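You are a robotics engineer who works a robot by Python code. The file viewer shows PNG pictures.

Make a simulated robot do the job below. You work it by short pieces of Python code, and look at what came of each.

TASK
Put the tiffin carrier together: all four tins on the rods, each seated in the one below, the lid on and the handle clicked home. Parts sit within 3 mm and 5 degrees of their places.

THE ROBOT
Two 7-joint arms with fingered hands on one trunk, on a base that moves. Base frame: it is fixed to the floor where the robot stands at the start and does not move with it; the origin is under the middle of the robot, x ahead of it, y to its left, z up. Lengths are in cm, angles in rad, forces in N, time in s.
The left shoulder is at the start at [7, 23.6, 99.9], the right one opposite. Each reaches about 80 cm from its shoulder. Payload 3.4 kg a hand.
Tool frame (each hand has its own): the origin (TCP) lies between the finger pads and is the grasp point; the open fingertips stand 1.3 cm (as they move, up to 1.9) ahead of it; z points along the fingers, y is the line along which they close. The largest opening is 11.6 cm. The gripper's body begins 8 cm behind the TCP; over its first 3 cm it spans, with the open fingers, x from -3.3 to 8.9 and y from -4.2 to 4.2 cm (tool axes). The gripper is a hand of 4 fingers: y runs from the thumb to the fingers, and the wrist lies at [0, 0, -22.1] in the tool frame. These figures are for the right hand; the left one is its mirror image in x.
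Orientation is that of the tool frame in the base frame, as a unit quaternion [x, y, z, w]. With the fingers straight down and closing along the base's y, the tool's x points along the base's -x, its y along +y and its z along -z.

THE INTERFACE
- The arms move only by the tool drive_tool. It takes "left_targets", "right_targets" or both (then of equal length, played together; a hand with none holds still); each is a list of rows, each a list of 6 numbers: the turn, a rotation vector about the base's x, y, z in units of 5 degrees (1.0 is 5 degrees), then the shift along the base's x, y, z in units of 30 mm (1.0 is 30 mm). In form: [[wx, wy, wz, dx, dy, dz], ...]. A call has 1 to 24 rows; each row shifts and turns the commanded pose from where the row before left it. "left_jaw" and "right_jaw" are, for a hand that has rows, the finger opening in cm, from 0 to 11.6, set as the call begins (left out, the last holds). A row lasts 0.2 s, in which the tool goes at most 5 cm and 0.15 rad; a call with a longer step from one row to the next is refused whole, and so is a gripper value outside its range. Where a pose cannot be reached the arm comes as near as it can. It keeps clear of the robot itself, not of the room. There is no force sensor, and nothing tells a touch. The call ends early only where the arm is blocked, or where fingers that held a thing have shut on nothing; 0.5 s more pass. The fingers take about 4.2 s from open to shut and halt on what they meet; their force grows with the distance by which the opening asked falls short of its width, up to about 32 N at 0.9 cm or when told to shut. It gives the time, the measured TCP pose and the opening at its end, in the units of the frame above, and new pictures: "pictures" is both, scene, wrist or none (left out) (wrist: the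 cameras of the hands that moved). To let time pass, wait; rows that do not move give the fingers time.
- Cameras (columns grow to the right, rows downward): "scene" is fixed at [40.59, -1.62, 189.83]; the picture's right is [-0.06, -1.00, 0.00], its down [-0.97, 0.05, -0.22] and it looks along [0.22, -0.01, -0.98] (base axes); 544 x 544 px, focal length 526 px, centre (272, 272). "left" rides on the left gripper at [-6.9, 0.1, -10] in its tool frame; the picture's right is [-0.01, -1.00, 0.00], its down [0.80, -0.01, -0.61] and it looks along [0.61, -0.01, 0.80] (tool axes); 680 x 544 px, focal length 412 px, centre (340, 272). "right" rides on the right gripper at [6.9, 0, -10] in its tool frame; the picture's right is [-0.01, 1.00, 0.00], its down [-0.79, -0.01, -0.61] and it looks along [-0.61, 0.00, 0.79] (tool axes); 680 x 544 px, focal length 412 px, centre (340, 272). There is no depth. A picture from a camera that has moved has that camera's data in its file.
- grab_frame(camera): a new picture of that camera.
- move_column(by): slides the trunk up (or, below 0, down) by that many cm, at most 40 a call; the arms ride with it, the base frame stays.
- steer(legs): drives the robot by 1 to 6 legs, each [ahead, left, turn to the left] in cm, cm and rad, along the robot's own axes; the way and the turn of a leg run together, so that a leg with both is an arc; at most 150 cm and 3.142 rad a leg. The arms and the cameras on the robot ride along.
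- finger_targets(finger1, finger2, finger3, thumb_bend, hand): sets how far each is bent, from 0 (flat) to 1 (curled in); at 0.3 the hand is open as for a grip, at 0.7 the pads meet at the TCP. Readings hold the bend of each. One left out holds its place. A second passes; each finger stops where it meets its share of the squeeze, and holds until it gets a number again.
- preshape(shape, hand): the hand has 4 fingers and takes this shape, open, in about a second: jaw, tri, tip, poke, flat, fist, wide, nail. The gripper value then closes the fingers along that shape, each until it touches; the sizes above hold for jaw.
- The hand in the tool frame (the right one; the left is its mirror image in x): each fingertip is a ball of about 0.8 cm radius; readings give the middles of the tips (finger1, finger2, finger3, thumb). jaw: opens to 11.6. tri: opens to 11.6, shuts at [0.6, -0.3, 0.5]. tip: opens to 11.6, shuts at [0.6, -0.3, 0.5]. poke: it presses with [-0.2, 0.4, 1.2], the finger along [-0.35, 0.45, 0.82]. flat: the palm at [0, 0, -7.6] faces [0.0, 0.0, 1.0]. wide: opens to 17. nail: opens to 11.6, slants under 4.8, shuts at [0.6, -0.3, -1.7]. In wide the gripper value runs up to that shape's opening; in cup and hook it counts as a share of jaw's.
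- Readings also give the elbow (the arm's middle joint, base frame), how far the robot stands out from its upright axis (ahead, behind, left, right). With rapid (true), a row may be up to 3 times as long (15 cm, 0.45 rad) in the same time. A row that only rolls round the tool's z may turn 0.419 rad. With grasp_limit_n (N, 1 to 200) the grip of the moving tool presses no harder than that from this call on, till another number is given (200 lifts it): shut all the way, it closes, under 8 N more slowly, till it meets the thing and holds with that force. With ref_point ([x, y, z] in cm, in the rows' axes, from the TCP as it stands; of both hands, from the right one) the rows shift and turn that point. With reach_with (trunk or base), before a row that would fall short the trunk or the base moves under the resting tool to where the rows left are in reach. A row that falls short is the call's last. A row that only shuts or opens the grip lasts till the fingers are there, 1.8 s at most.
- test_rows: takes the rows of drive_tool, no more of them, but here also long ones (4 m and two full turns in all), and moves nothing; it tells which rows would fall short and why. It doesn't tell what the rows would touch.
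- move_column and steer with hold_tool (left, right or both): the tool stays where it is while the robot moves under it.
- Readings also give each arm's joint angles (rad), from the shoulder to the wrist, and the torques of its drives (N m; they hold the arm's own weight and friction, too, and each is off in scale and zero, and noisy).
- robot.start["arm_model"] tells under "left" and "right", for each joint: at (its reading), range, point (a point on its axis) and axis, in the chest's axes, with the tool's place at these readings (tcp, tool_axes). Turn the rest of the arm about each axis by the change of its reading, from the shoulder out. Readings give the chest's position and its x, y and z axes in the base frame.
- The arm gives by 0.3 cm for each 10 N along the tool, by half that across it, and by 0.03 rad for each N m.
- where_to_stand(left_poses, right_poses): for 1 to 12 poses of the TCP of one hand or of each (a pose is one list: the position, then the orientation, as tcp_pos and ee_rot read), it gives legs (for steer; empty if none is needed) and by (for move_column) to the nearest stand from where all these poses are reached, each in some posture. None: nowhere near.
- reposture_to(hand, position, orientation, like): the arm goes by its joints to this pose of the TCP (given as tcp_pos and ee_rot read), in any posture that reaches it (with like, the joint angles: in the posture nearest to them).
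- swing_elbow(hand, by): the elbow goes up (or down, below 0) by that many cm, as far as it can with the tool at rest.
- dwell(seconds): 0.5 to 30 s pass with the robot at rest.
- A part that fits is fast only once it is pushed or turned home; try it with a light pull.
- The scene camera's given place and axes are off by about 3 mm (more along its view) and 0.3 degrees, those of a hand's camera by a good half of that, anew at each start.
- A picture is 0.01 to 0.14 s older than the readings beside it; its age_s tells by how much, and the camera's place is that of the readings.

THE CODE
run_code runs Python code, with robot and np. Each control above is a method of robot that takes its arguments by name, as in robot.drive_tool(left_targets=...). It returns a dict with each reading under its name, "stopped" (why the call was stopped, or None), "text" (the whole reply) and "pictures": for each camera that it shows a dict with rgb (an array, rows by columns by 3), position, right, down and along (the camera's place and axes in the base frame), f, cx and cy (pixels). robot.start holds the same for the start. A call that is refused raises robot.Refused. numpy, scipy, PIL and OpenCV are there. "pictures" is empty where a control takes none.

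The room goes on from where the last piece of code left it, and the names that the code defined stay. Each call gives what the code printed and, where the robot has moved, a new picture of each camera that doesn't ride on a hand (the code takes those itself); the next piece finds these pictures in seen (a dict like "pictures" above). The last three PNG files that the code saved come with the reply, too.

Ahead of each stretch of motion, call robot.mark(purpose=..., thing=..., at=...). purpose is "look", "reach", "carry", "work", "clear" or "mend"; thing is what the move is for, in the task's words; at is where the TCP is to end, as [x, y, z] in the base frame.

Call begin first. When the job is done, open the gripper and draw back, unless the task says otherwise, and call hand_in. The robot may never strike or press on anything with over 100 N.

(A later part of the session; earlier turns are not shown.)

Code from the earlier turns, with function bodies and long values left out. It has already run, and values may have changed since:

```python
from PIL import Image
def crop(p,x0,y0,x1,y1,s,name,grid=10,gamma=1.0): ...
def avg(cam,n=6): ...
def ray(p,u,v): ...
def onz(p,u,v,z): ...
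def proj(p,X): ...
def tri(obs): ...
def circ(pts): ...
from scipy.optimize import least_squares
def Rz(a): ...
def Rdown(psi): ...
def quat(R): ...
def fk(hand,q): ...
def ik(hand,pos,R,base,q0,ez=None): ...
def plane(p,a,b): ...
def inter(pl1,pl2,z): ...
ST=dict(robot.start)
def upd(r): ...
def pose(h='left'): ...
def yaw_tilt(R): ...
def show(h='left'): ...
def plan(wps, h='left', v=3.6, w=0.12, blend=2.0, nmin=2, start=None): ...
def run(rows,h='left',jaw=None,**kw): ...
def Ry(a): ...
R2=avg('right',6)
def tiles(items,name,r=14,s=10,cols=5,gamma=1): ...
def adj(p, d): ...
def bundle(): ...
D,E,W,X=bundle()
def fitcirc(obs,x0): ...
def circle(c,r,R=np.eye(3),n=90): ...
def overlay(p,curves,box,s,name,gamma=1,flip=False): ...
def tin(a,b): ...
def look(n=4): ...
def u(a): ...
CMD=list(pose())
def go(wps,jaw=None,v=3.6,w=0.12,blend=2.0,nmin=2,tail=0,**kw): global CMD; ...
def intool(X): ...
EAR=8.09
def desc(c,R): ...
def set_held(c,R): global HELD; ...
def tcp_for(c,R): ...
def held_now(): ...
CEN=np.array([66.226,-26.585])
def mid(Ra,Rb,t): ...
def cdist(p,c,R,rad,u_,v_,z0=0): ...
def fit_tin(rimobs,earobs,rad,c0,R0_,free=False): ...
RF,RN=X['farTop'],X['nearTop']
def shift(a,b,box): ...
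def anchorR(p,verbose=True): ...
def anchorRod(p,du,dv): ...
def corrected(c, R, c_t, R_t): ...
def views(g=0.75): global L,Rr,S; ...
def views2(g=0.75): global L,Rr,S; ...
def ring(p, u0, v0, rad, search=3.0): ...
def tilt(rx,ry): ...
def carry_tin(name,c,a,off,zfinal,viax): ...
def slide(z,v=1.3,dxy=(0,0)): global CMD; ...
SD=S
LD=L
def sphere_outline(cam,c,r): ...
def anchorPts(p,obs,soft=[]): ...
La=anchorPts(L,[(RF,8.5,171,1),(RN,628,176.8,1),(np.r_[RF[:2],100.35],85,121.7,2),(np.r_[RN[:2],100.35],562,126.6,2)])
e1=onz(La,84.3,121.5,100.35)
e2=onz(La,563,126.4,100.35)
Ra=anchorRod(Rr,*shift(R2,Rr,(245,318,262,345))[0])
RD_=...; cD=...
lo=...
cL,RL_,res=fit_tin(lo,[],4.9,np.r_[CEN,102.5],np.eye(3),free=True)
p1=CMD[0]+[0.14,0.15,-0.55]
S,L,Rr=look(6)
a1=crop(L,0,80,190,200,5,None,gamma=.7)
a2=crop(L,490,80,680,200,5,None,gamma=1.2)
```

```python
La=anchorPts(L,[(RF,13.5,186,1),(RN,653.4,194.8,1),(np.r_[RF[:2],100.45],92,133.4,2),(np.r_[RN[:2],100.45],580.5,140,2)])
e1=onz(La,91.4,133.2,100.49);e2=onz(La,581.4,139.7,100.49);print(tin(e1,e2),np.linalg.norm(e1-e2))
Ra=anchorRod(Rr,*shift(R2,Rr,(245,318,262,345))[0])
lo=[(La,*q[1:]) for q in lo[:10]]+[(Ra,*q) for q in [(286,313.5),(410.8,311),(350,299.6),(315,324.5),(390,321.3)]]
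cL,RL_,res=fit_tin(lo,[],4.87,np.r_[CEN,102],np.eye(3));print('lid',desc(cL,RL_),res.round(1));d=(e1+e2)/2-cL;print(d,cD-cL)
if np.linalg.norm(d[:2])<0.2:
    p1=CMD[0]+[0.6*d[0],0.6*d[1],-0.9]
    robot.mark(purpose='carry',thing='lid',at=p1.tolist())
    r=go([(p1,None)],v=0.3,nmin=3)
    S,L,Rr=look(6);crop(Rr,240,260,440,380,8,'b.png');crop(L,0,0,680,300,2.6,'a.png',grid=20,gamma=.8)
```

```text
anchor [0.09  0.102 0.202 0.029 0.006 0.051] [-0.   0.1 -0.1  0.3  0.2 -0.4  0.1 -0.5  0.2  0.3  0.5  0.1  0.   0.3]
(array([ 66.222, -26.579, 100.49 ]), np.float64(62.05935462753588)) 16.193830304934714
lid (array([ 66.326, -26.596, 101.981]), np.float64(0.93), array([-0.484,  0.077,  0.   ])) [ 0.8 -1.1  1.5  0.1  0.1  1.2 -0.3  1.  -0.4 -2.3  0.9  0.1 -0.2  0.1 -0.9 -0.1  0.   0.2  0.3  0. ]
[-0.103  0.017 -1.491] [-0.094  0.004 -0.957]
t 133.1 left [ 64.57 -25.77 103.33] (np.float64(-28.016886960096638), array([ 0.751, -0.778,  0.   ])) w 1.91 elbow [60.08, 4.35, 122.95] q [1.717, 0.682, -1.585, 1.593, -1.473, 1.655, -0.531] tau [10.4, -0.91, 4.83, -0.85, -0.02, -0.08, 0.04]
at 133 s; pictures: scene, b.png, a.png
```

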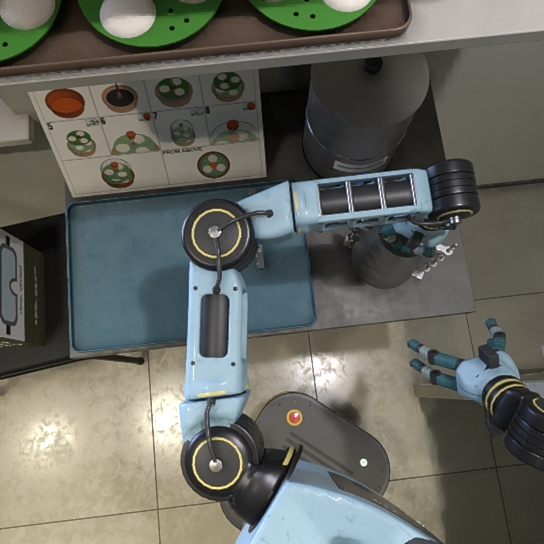

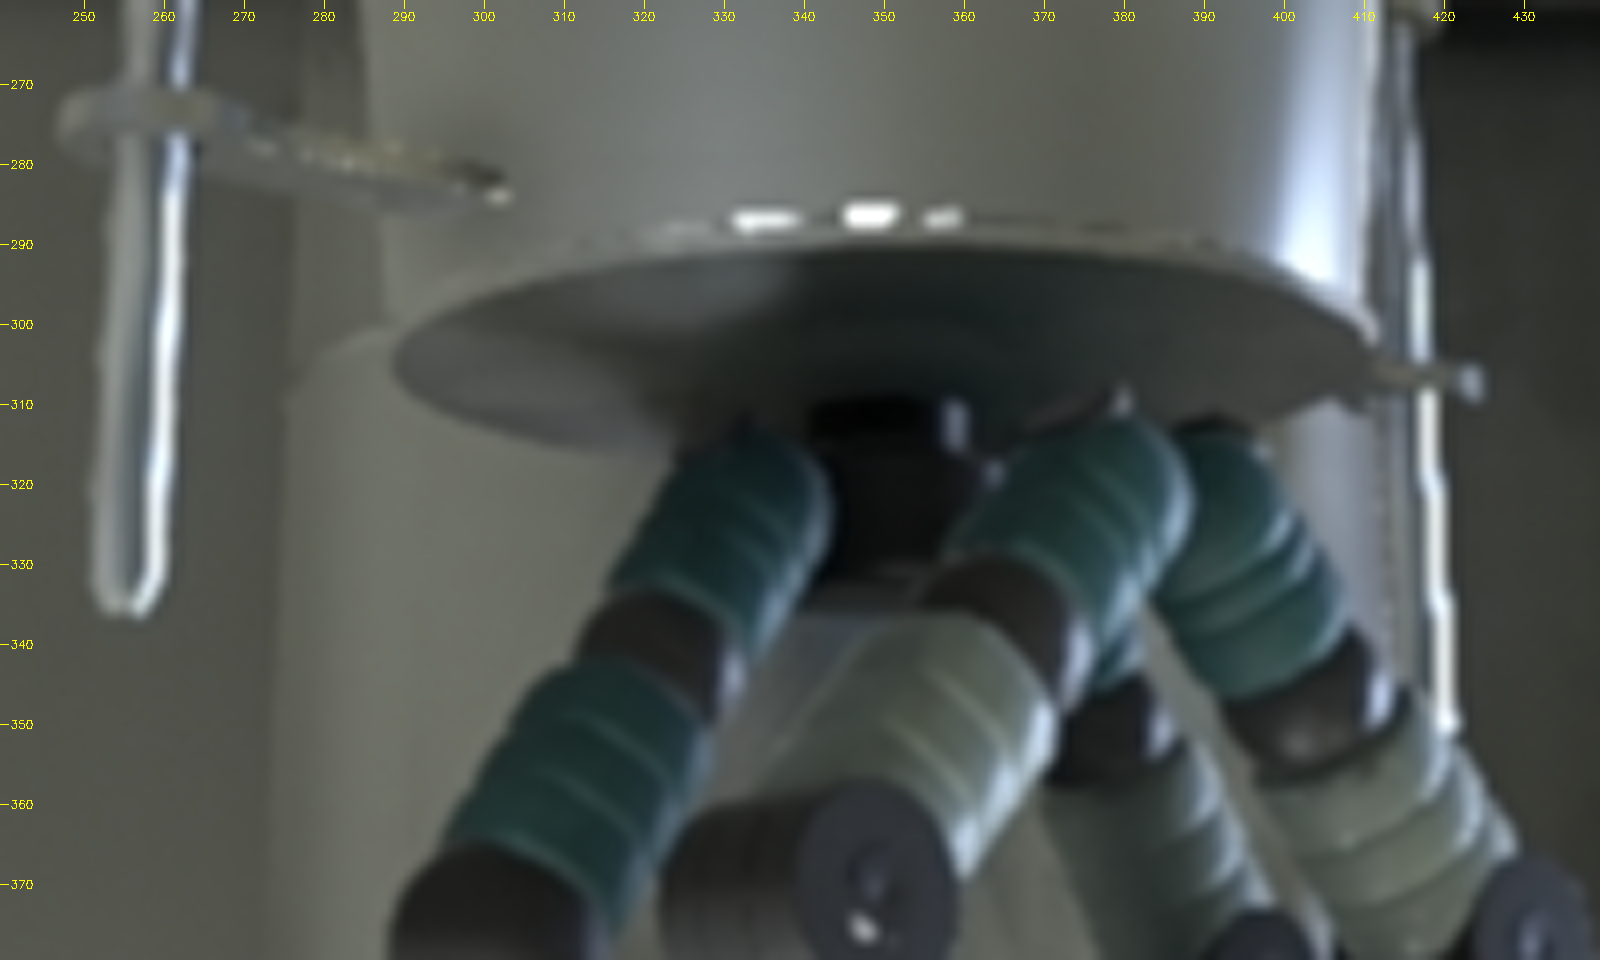

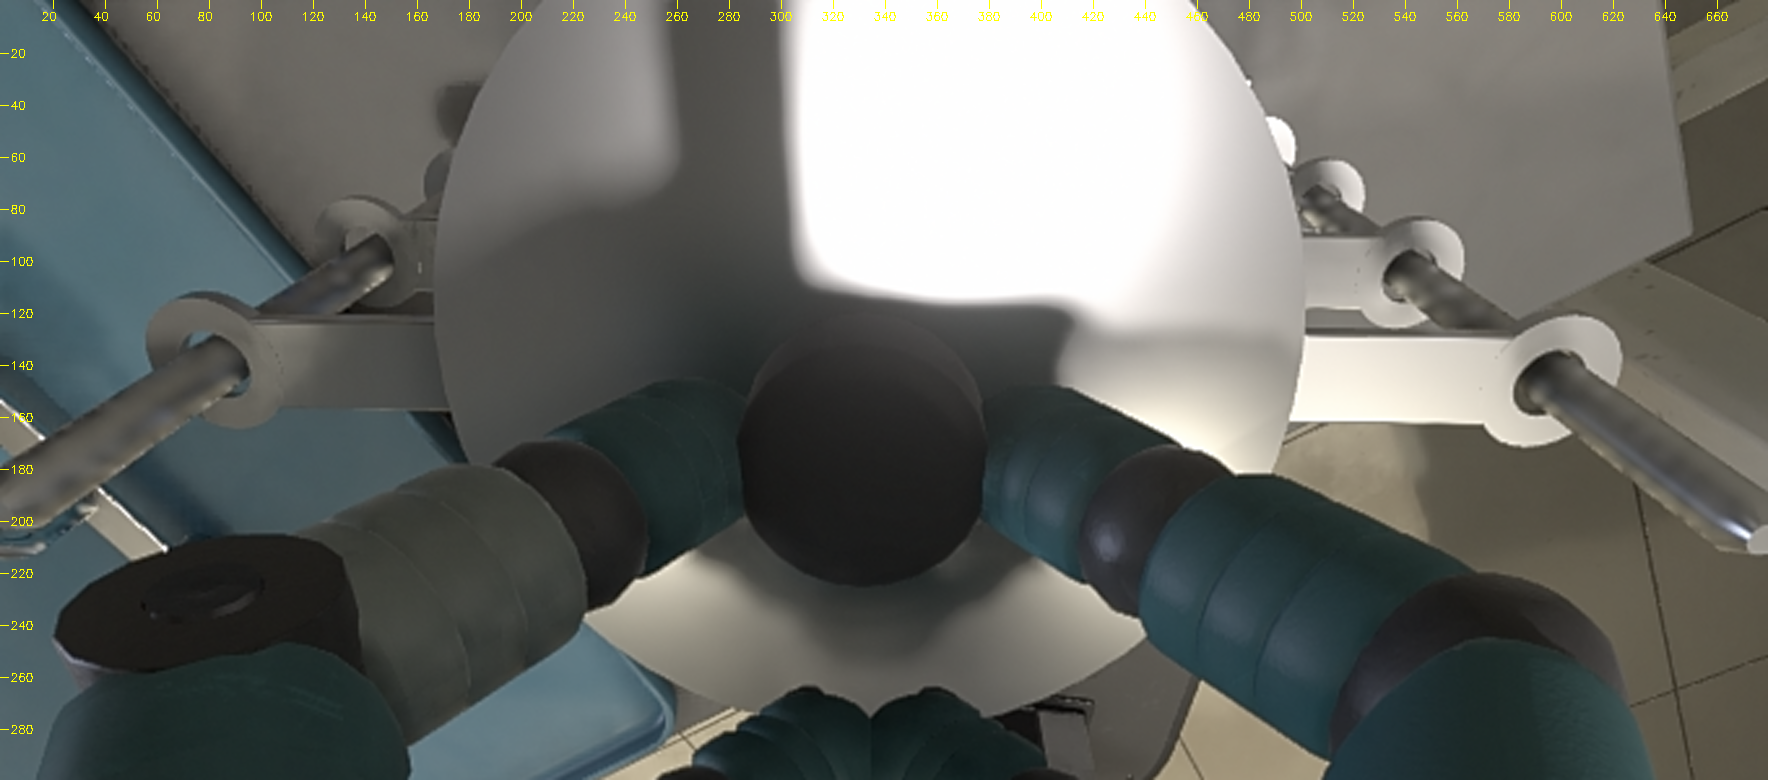

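```python
robot.mark(purpose='clear',thing='lid',at=[CMD[0][0],CMD[0][1],107.6])
r=run([[0]*6],jaw=4.4,grasp_limit_n=200)
r=go([([CMD[0][0],CMD[0][1],107.6],None)],v=2.5);print(ST['left_fingertips'])
S,L,Rr=look(6);RL=Rr;LL=L;crop(Rr,240,260,440,380,8,'b.png');crop(L,0,0,680,400,2.4,'a.png',grid=20,gamma=.8)
crop(LD,225,280,415,370,8,'c.png',gamma=.7)
```

```text
t 134.3 left [ 64.72 -25.76 103.24] (np.float64(-28.128073426291056), array([ 0.639, -0.751,  0.   ])) w 4.42 elbow [59.9, 4.44, 122.82] q [1.716, 0.682, -1.587, 1.593, -1.473, 1.653, -0.531] tau [11.61, -0.59, 5.69, -1.18, 0.02, 0.03, 0.04]
t 135.6 left [ 64.56 -25.81 107.69] (np.float64(-28.01688696009664), array([ 0.64, -0.75,  0.  ])) w 4.31 elbow [59.52, 3.78, 124.62] q [1.778, 0.665, -1.543, 1.555, -1.424, 1.738, -0.543] tau [12.26, -1.19, 5.5, -0.77, 0.09, 0.05, 0.03]
[[-1.9, 3.0, 0.48], [1.82, 2.99, 0.46], [1.92, -2.97, 0.53], [-1.92, -2.92, 0.45]]
at 136 s; pictures: scene, b.png, a.png, c.png
```

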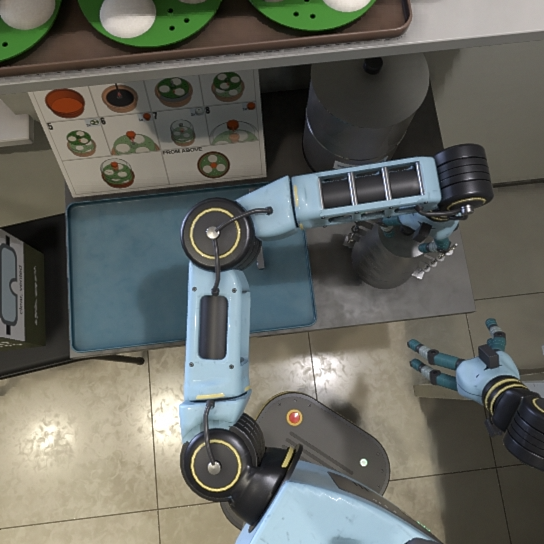

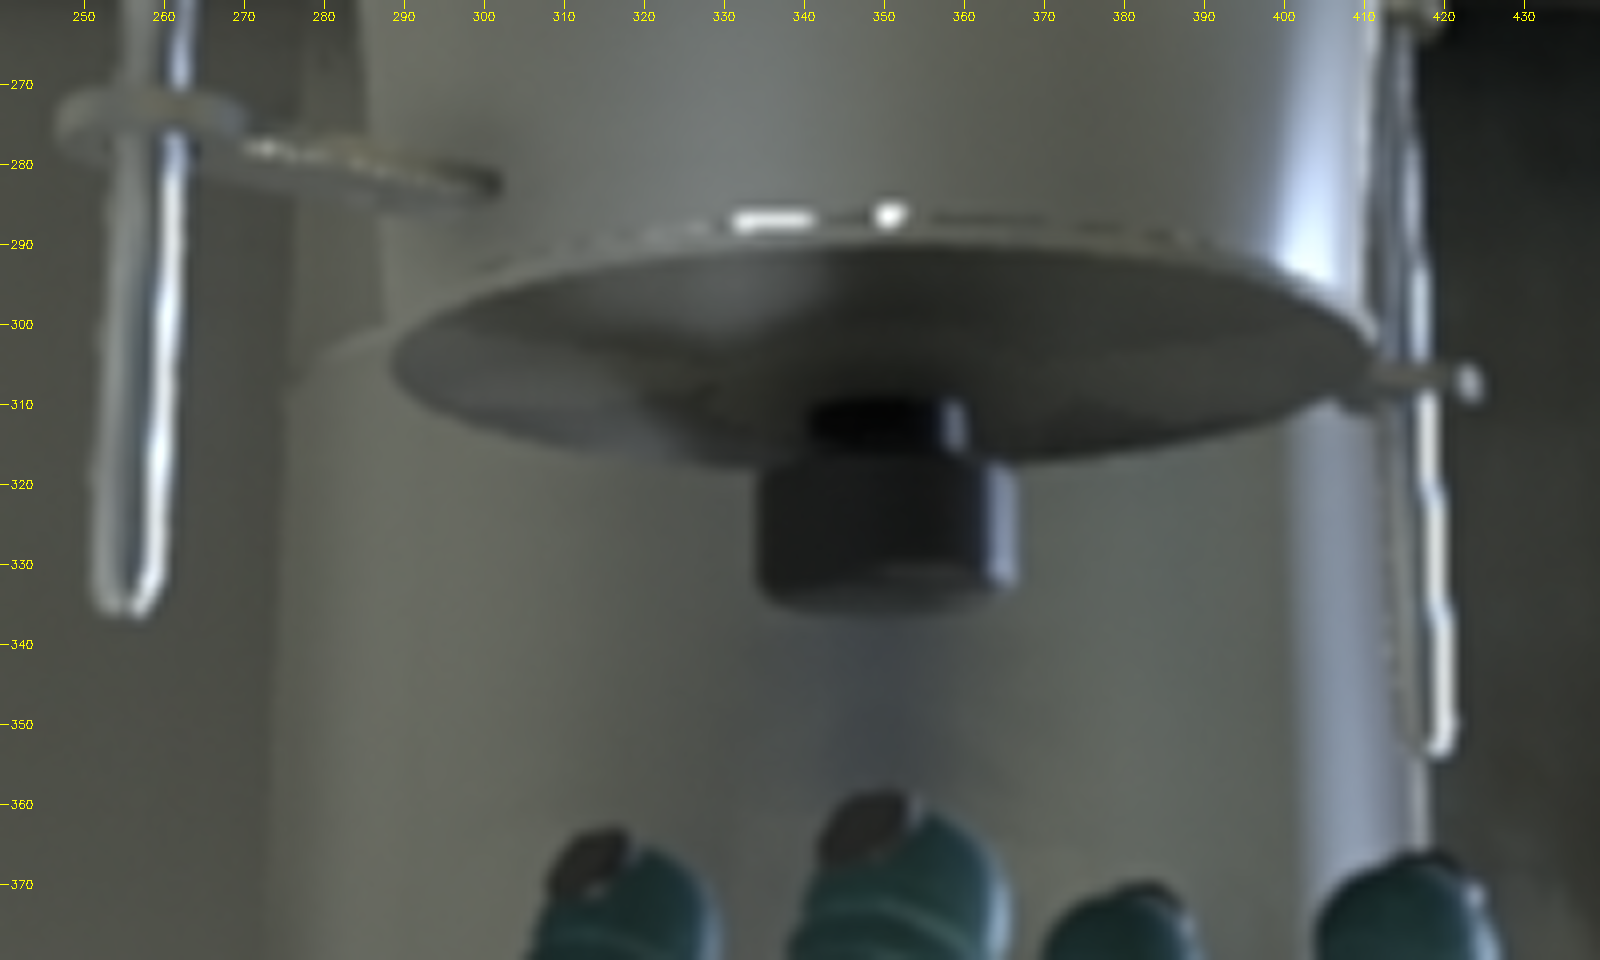

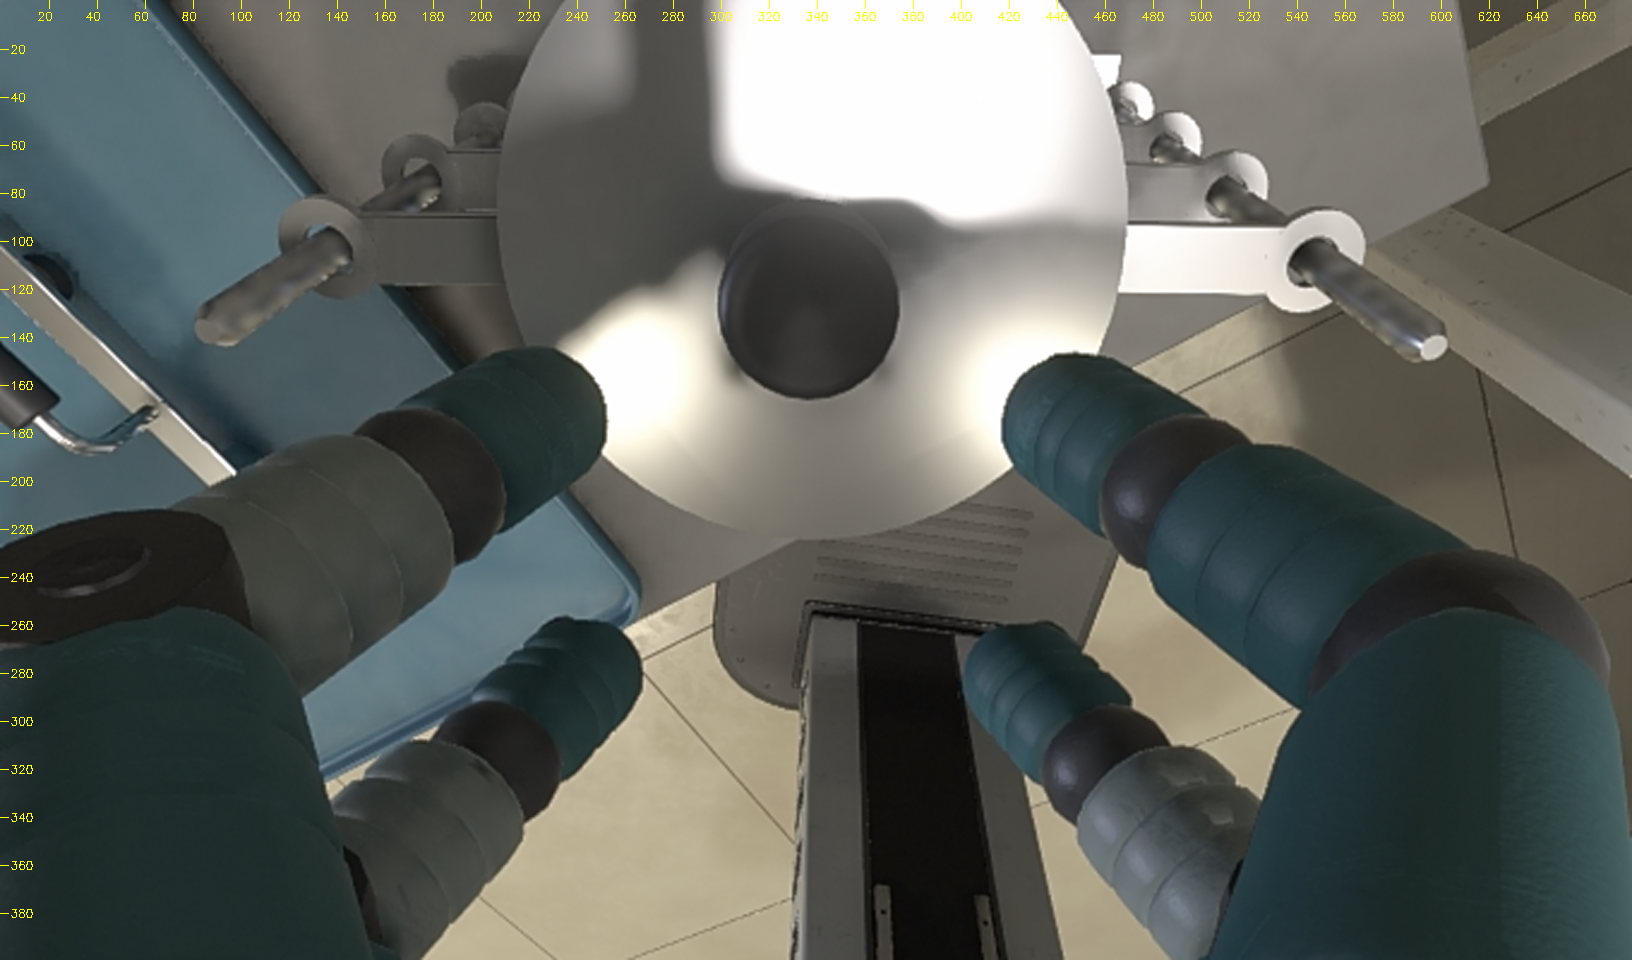

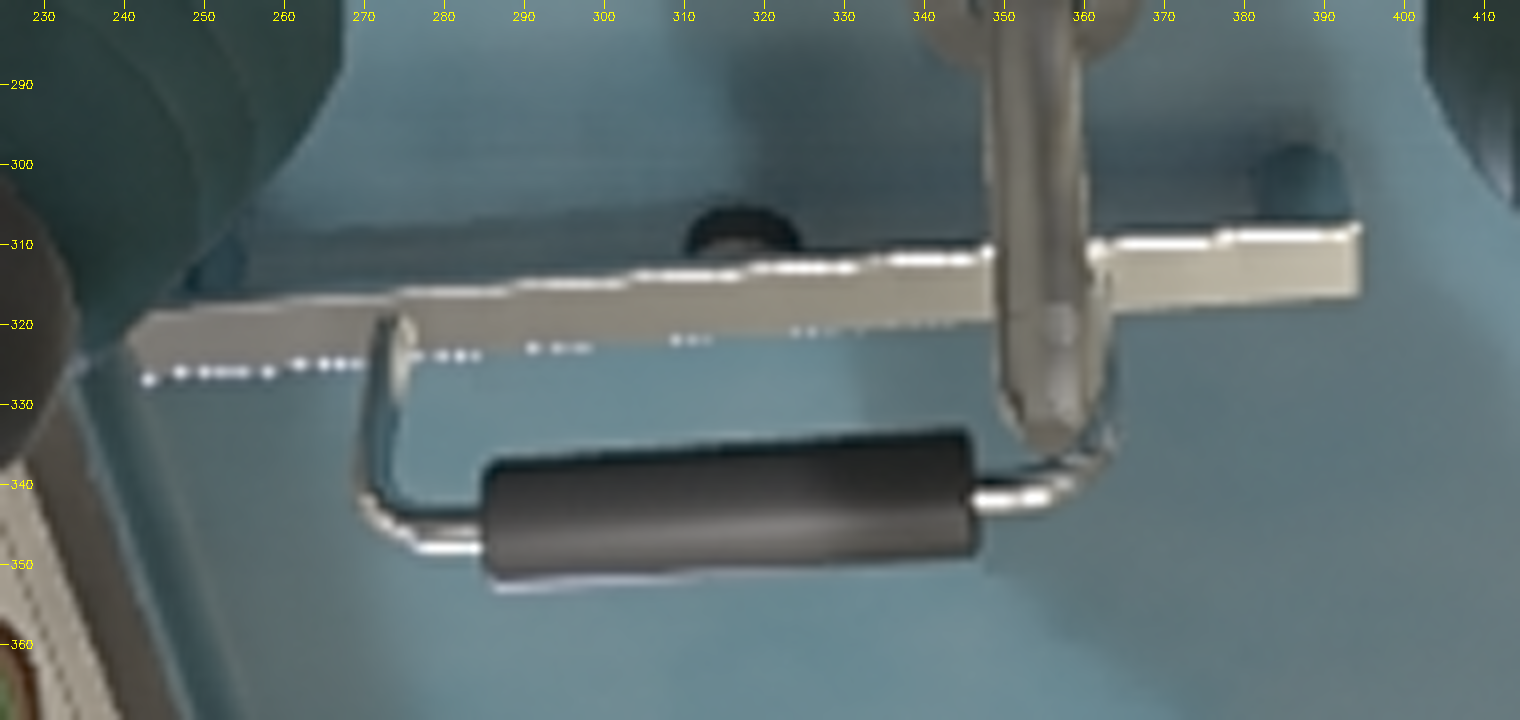

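```python
Ws,Wr0,Wr1,Wr2=W['S0'],W['R0'],W['R1'],W['R2']
H={'n-':[(LD,394.5,308),(Ws,264,267.5),(Wr1,81,84.5),(Wr0,477,298.2)],'n+':[(LD,394.5,316.3),(Ws,256.8,268.6),(Wr1,100,92.5),(Wr0,487.7,298.2)],
'f-':[(Ws,255,188),(Wr0,462,383.7),(Wr2,504,220.5)],'f+':[(Ws,248.4,188.5),(Wr0,472,383.7)],
'gn':[(LD,346.5,341.3),(Wr1,66,158),(Ws,257.6,236)],'gf':[(LD,285,345.3),(Ws,254.7,206.5),(Wr2,534,230.5)]}
HX={}
for k_ in H: HX[k_],e_=tri(H[k_]);print(k_,HX[k_],e_)
bn=(HX['n-']+HX['n+'])/2;bf=(HX['f-']+HX['f+'])/2;print(tin(bf,bn),np.linalg.norm(bf-bn),tin(HX['gf'],HX['gn']),np.linalg.norm(HX['gf']-HX['gn']))
HC,HA=tin(bf,bn)
HP=dict(L=8.78,w=0.72,gz=4.5,gl=3.1,gr=0.85,sz=-1.85,sr=0.72)
def seg(a,b,n=25): return np.linspace(a,b,n)
def handle_curves(c,R,P=HP):
    T_=lambda q:c+np.array(q)@R.T
    Rx=R@Ry(90);l,w=P['L'],P['w']
    bar=T_(np.r_[seg([-l,-w,0],[l,-w,0],60),seg([-l,w,0],[l,w,0],60),seg([l,-w,0],[l,w,0],7),seg([-l,-w,0],[-l,w,0],7)])
    grip=np.r_[circle(T_([P['gl'],0,P['gz']]),P['gr'],Rx,30),circle(T_([-P['gl'],0,P['gz']]),P['gr'],Rx,30)]
    so=np.r_[circle(T_([EAR,0,P['sz']]),P['sr'],R,24),circle(T_([-EAR,0,P['sz']]),P['sr'],R,24),circle(T_([0,0,P['sz']+0.2]),0.8,R,24)]
    return [bar,grip,so]
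cs=handle_curves(HC,Rz(HA))
overlay(LD,cs,(225,280,415,370),8,'a.png',gamma=.7);overlay(Wr1,cs,(20,60,130,200),7,'b.png',gamma=.7);overlay(Wr2,cs,(490,120,620,245),8,'c.png',gamma=.7)
```

```text
n- [64.906 -1.387 84.192] [array([ 0.1, -0.4]), array([ 0.1, -0. ]), array([0.2, 0.2]), array([0.4, 0.2])]
n+ [64.832  0.017 84.158] [array([-0., -0.]), array([ 0.6, -0.4]), array([0.6, 0.4]), array([ 0.6, -0.5])]
f- [82.341 -0.354 84.14 ] [array([-0.1,  0.1]), array([ 0.1, -0.3]), array([-0.4,  0.4])]
f+ [82.234  1.068 84.315] [array([-0.2,  0.1]), array([-0.3,  0.1])]
gn [70.47  -0.394 88.047] [array([-0.6, -0.2]), array([-0.4,  0.5]), array([-0.1,  0.5])]
gf [76.898 -0.109 88.039] [array([ 0.8, -0.9]), array([-0.3, -0.3]), array([-0.1,  0.5])]
(array([73.578, -0.164, 84.201]), np.float64(3.42361203109039)) 17.449450611289674 (array([73.684, -0.252, 88.043]), np.float64(2.5372744176236304)) 6.434569811830176
at 136 s; pictures: a.png, b.png, c.png
```

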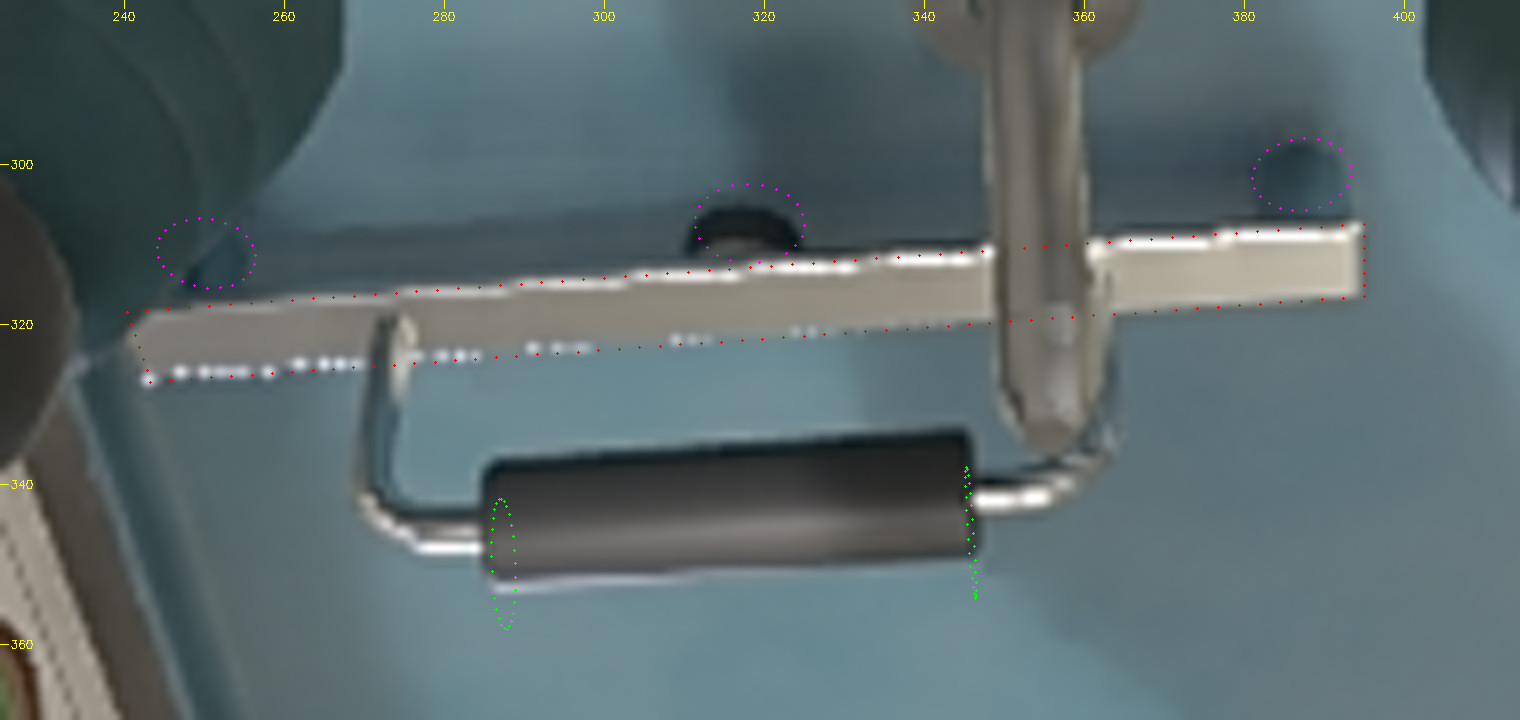

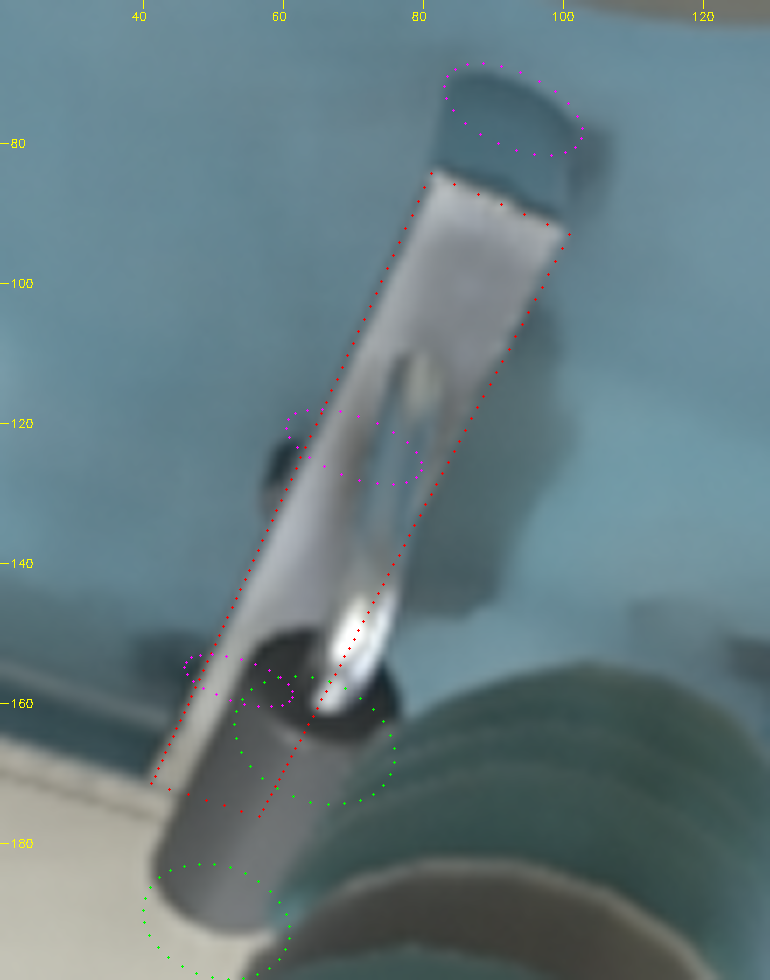

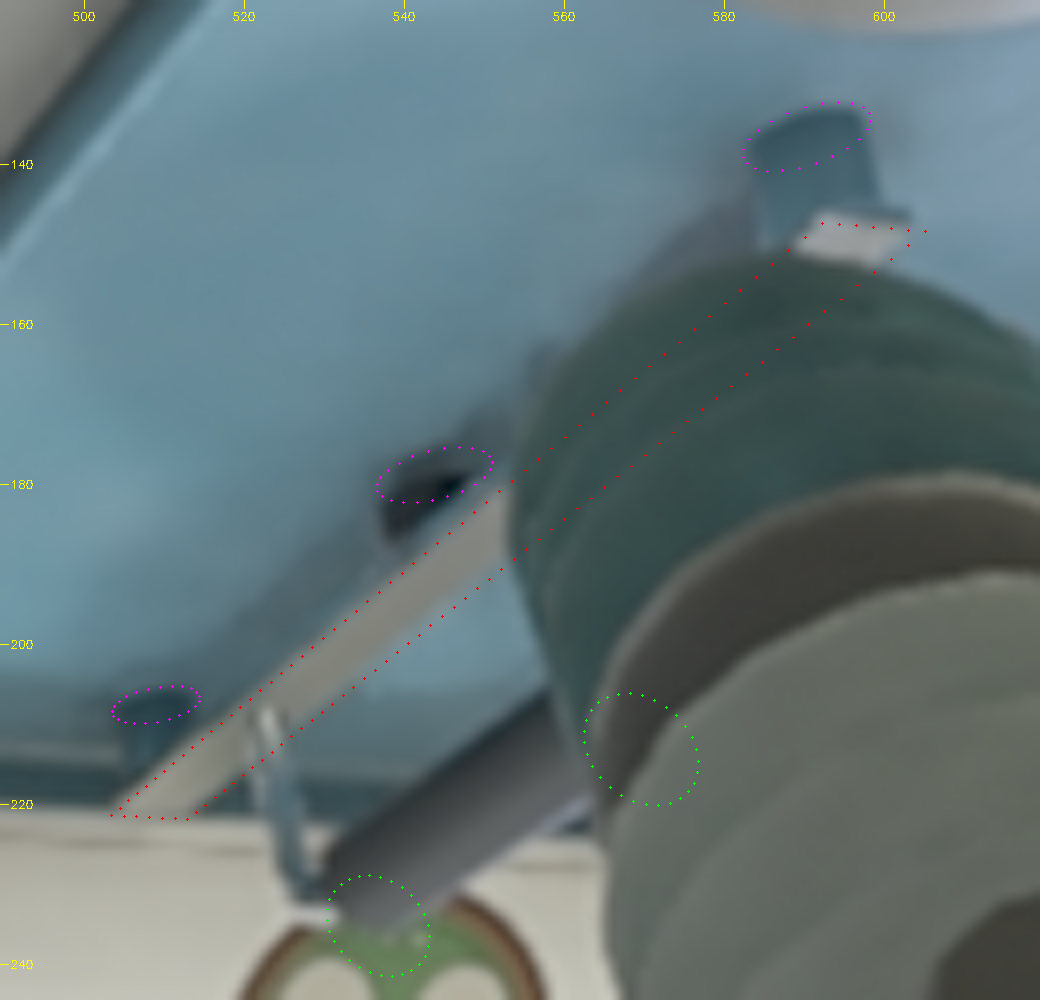

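```python
HP=dict(L=8.73,w=0.7,gz=3.85,gl=3.2,gr=0.85,sz=-1.85,sr=0.66)
psi=3.4;Rg=Rdown(psi);g=np.array([73.6,-0.25,88.4])
wps=[([67.5,-13,107.2],mid(CMD[1],Rg,.45)),([g[0]-0.2,g[1]-0.4,96],Rg),([g[0],g[1],91.5],None)]
rows=plan(wps+[(g,None)],start=CMD,v=4.0);print(len(rows));t=robot.test_rows(left_targets=rows)['text'];print(t)
if 'fall short' not in t:
    robot.mark(purpose='reach',thing='handle',at=g.tolist())
    r=go(wps,v=4.0,jaw=3.8);print(ST['left_fingertips'])
    S,L,Rr=look();overlay(L,handle_curves(HC,Rz(HA),HP),(130,0,550,490),2.5,'a.png',gamma=.8);crop(S,330,170,480,300,8,'c.png',gamma=.8);SL=S
```

```text
12
every row is in reach
left fingertips at the last pose, as now bent (base frame): [[75.3, 2.9, 88.0], [71.5, 2.7, 88.0], [71.9, -3.3, 88.0], [75.7, -3.1, 88.0]]
t 138.4 left [73.61 -0.17 91.6 ] (np.float64(3.436716003310914), array([-0.229, -0.007, -0.   ])) w 3.89 elbow [53.71, 22.61, 119.33] q [1.515, 1.41, -1.691, 1.747, -1.611, 1.395, -0.553] tau [6.56, 1.11, 5.82, 0.15, 0.02, -0.09, 0.06]
[[-1.87, 2.72, 0.48], [1.91, 2.71, 0.38], [1.91, -2.7, 0.38], [-1.85, -2.72, 0.38]]
at 138 s; pictures: scene, a.png, c.png
```

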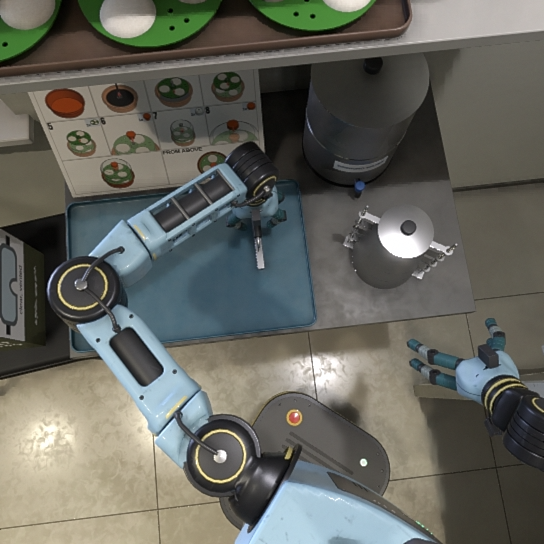

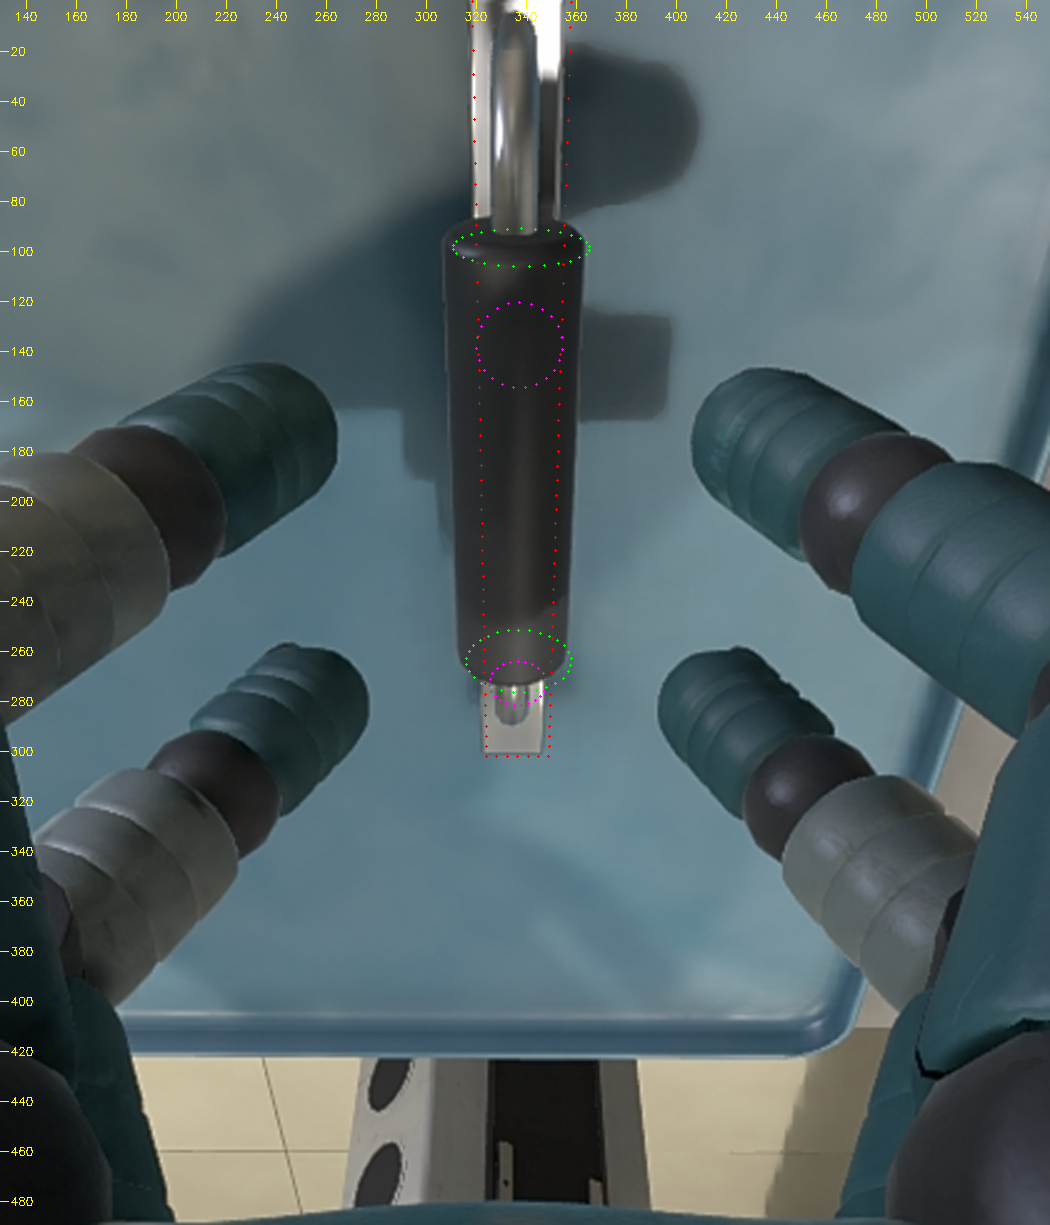

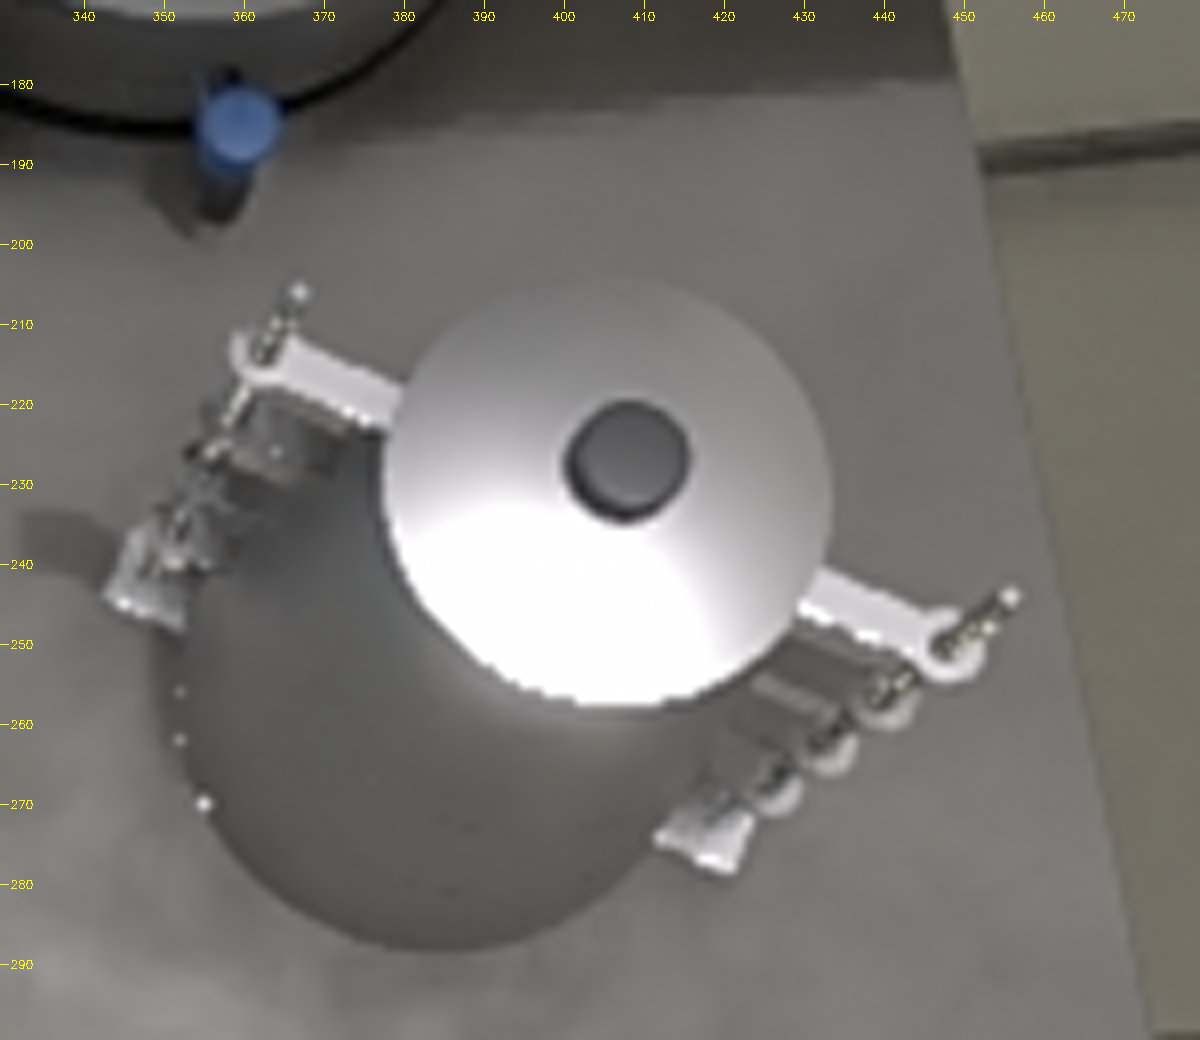

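```python
LH0=L;g=np.array([73.66,-0.2,88.38])
r=go([(g,None)],v=1.5)
S,L,Rr=look();LH1=L;overlay(L,handle_curves(HC,Rz(HA),HP),(130,0,550,490),2.5,'a.png',gamma=.8);crop(Rr,490,120,620,265,7,'b.png',gamma=.8)
```

```text
t 140.1 left [73.68  0.08 88.39] (np.float64(3.436716003310914), array([-0.226, -0.121, -0.   ])) w 3.89 elbow [53.98, 22.26, 118.59] q [1.454, 1.391, -1.717, 1.719, -1.632, 1.311, -0.559] tau [7.31, 1.51, 5.75, 0.69, 0.12, -0.07, 0.08]
at 140 s; pictures: scene, a.png, b.png
```

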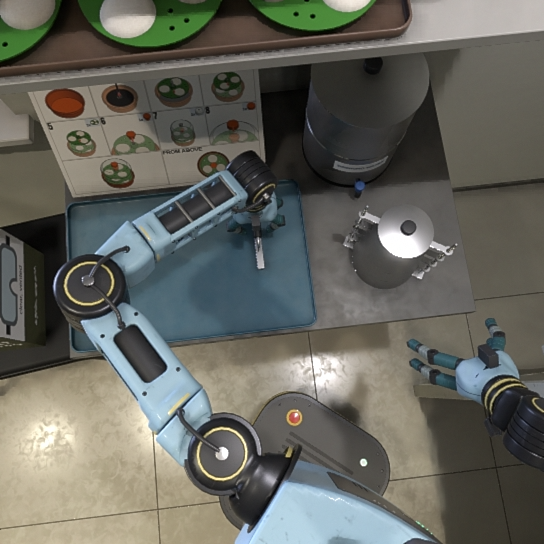

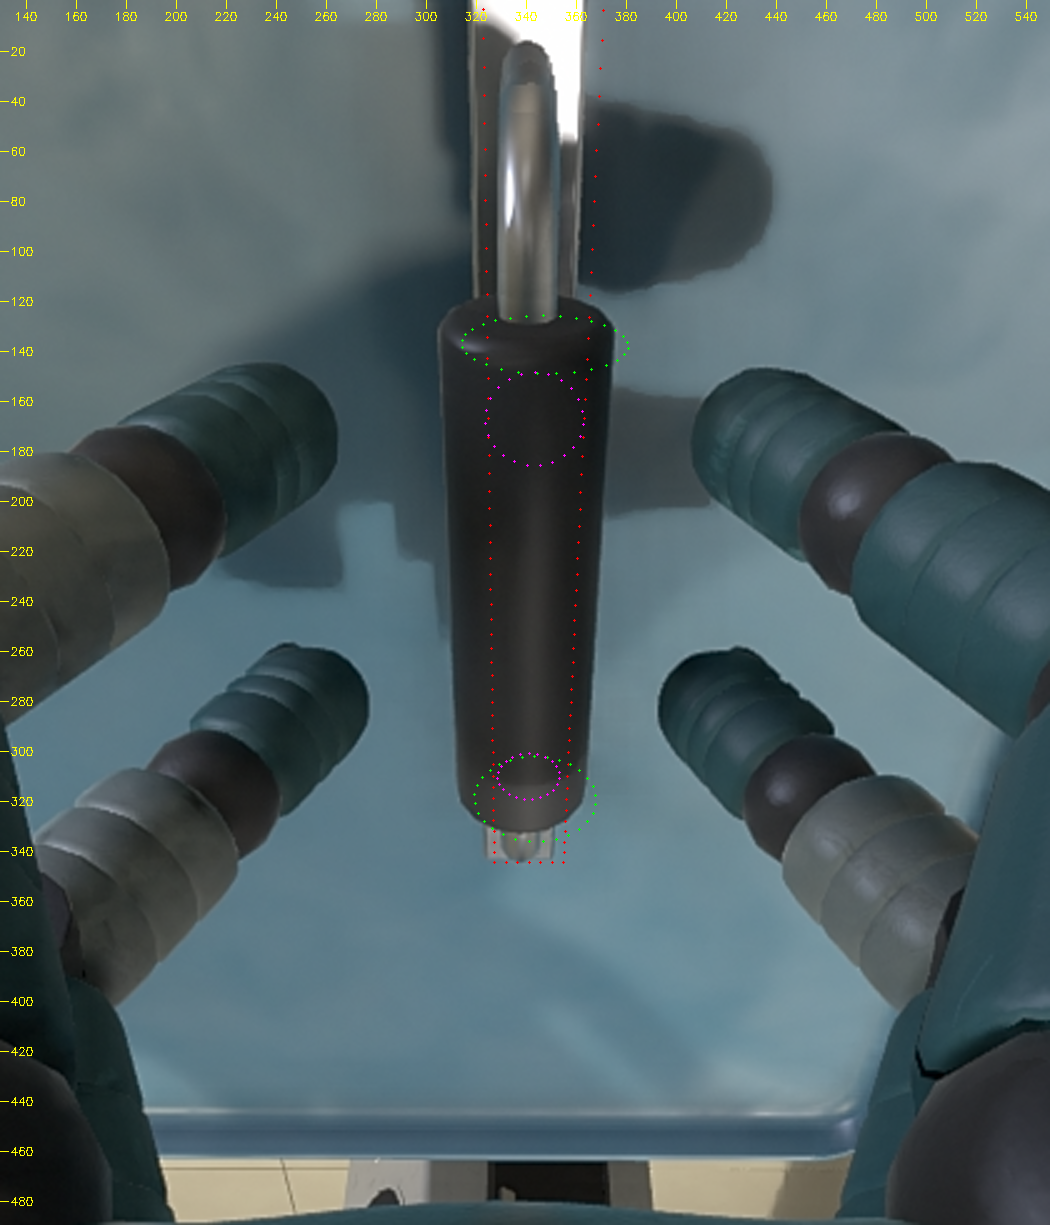

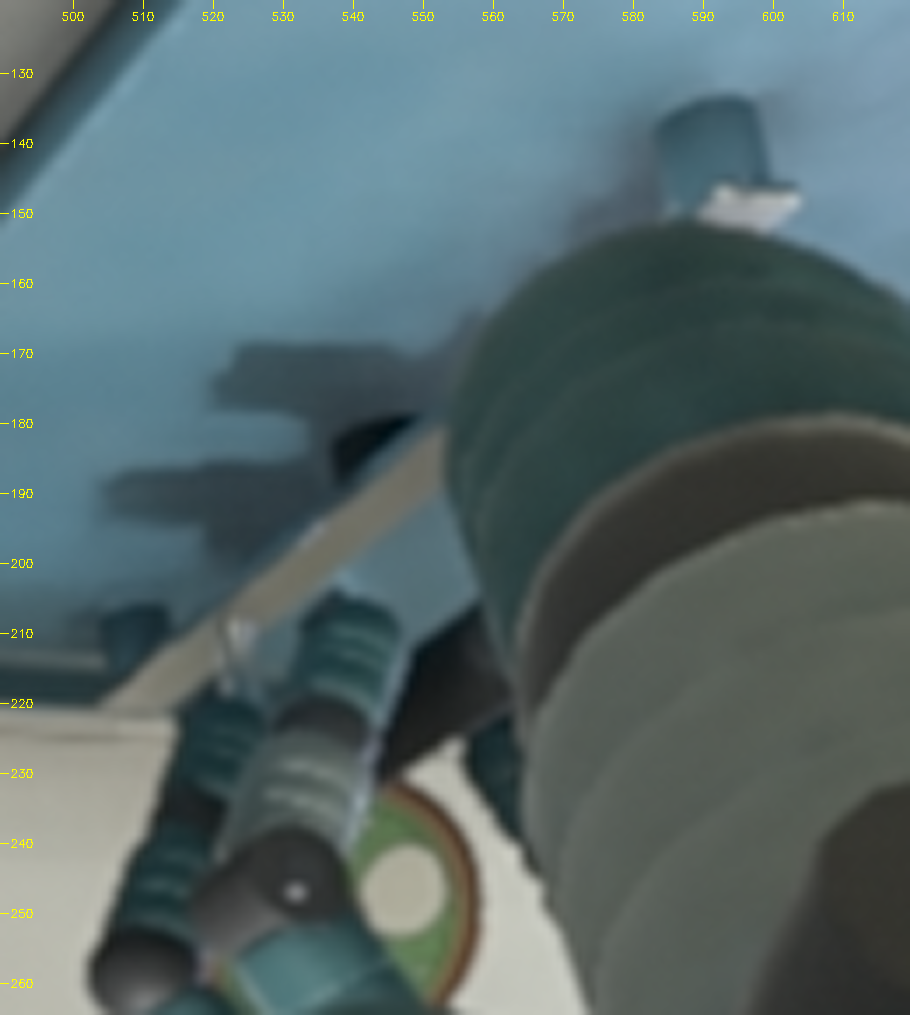

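```python
r=run([[0,0,0,0,-0.04,0]]+[[0]*6]*5,jaw=0);CMD[0]=CMD[0]+[0,-0.12,0];print(ST['left_fingertips'])
S,L,Rr=look();LH2=L;overlay(L,handle_curves(HC,Rz(HA),HP),(130,0,550,490),2.5,'a.png',gamma=.8);crop(Rr,490,120,620,265,7,'b.png',gamma=.8)
```

```text
t 141.9 left [73.8  -0.27 88.5 ] (np.float64(3.436716003310914), array([-0.226, -0.121, -0.   ])) w 1.44 elbow [54.13, 22.04, 118.82] q [1.454, 1.386, -1.716, 1.716, -1.632, 1.312, -0.555] tau [7.27, 0.47, 6.02, 0.1, 0.1, -0.03, 0.09]
[[-1.86, 1.5, 0.46], [1.91, 1.47, 0.44], [1.88, -1.21, 0.43], [-1.91, -1.22, 0.28]]
at 142 s; pictures: scene, a.png, b.png
```

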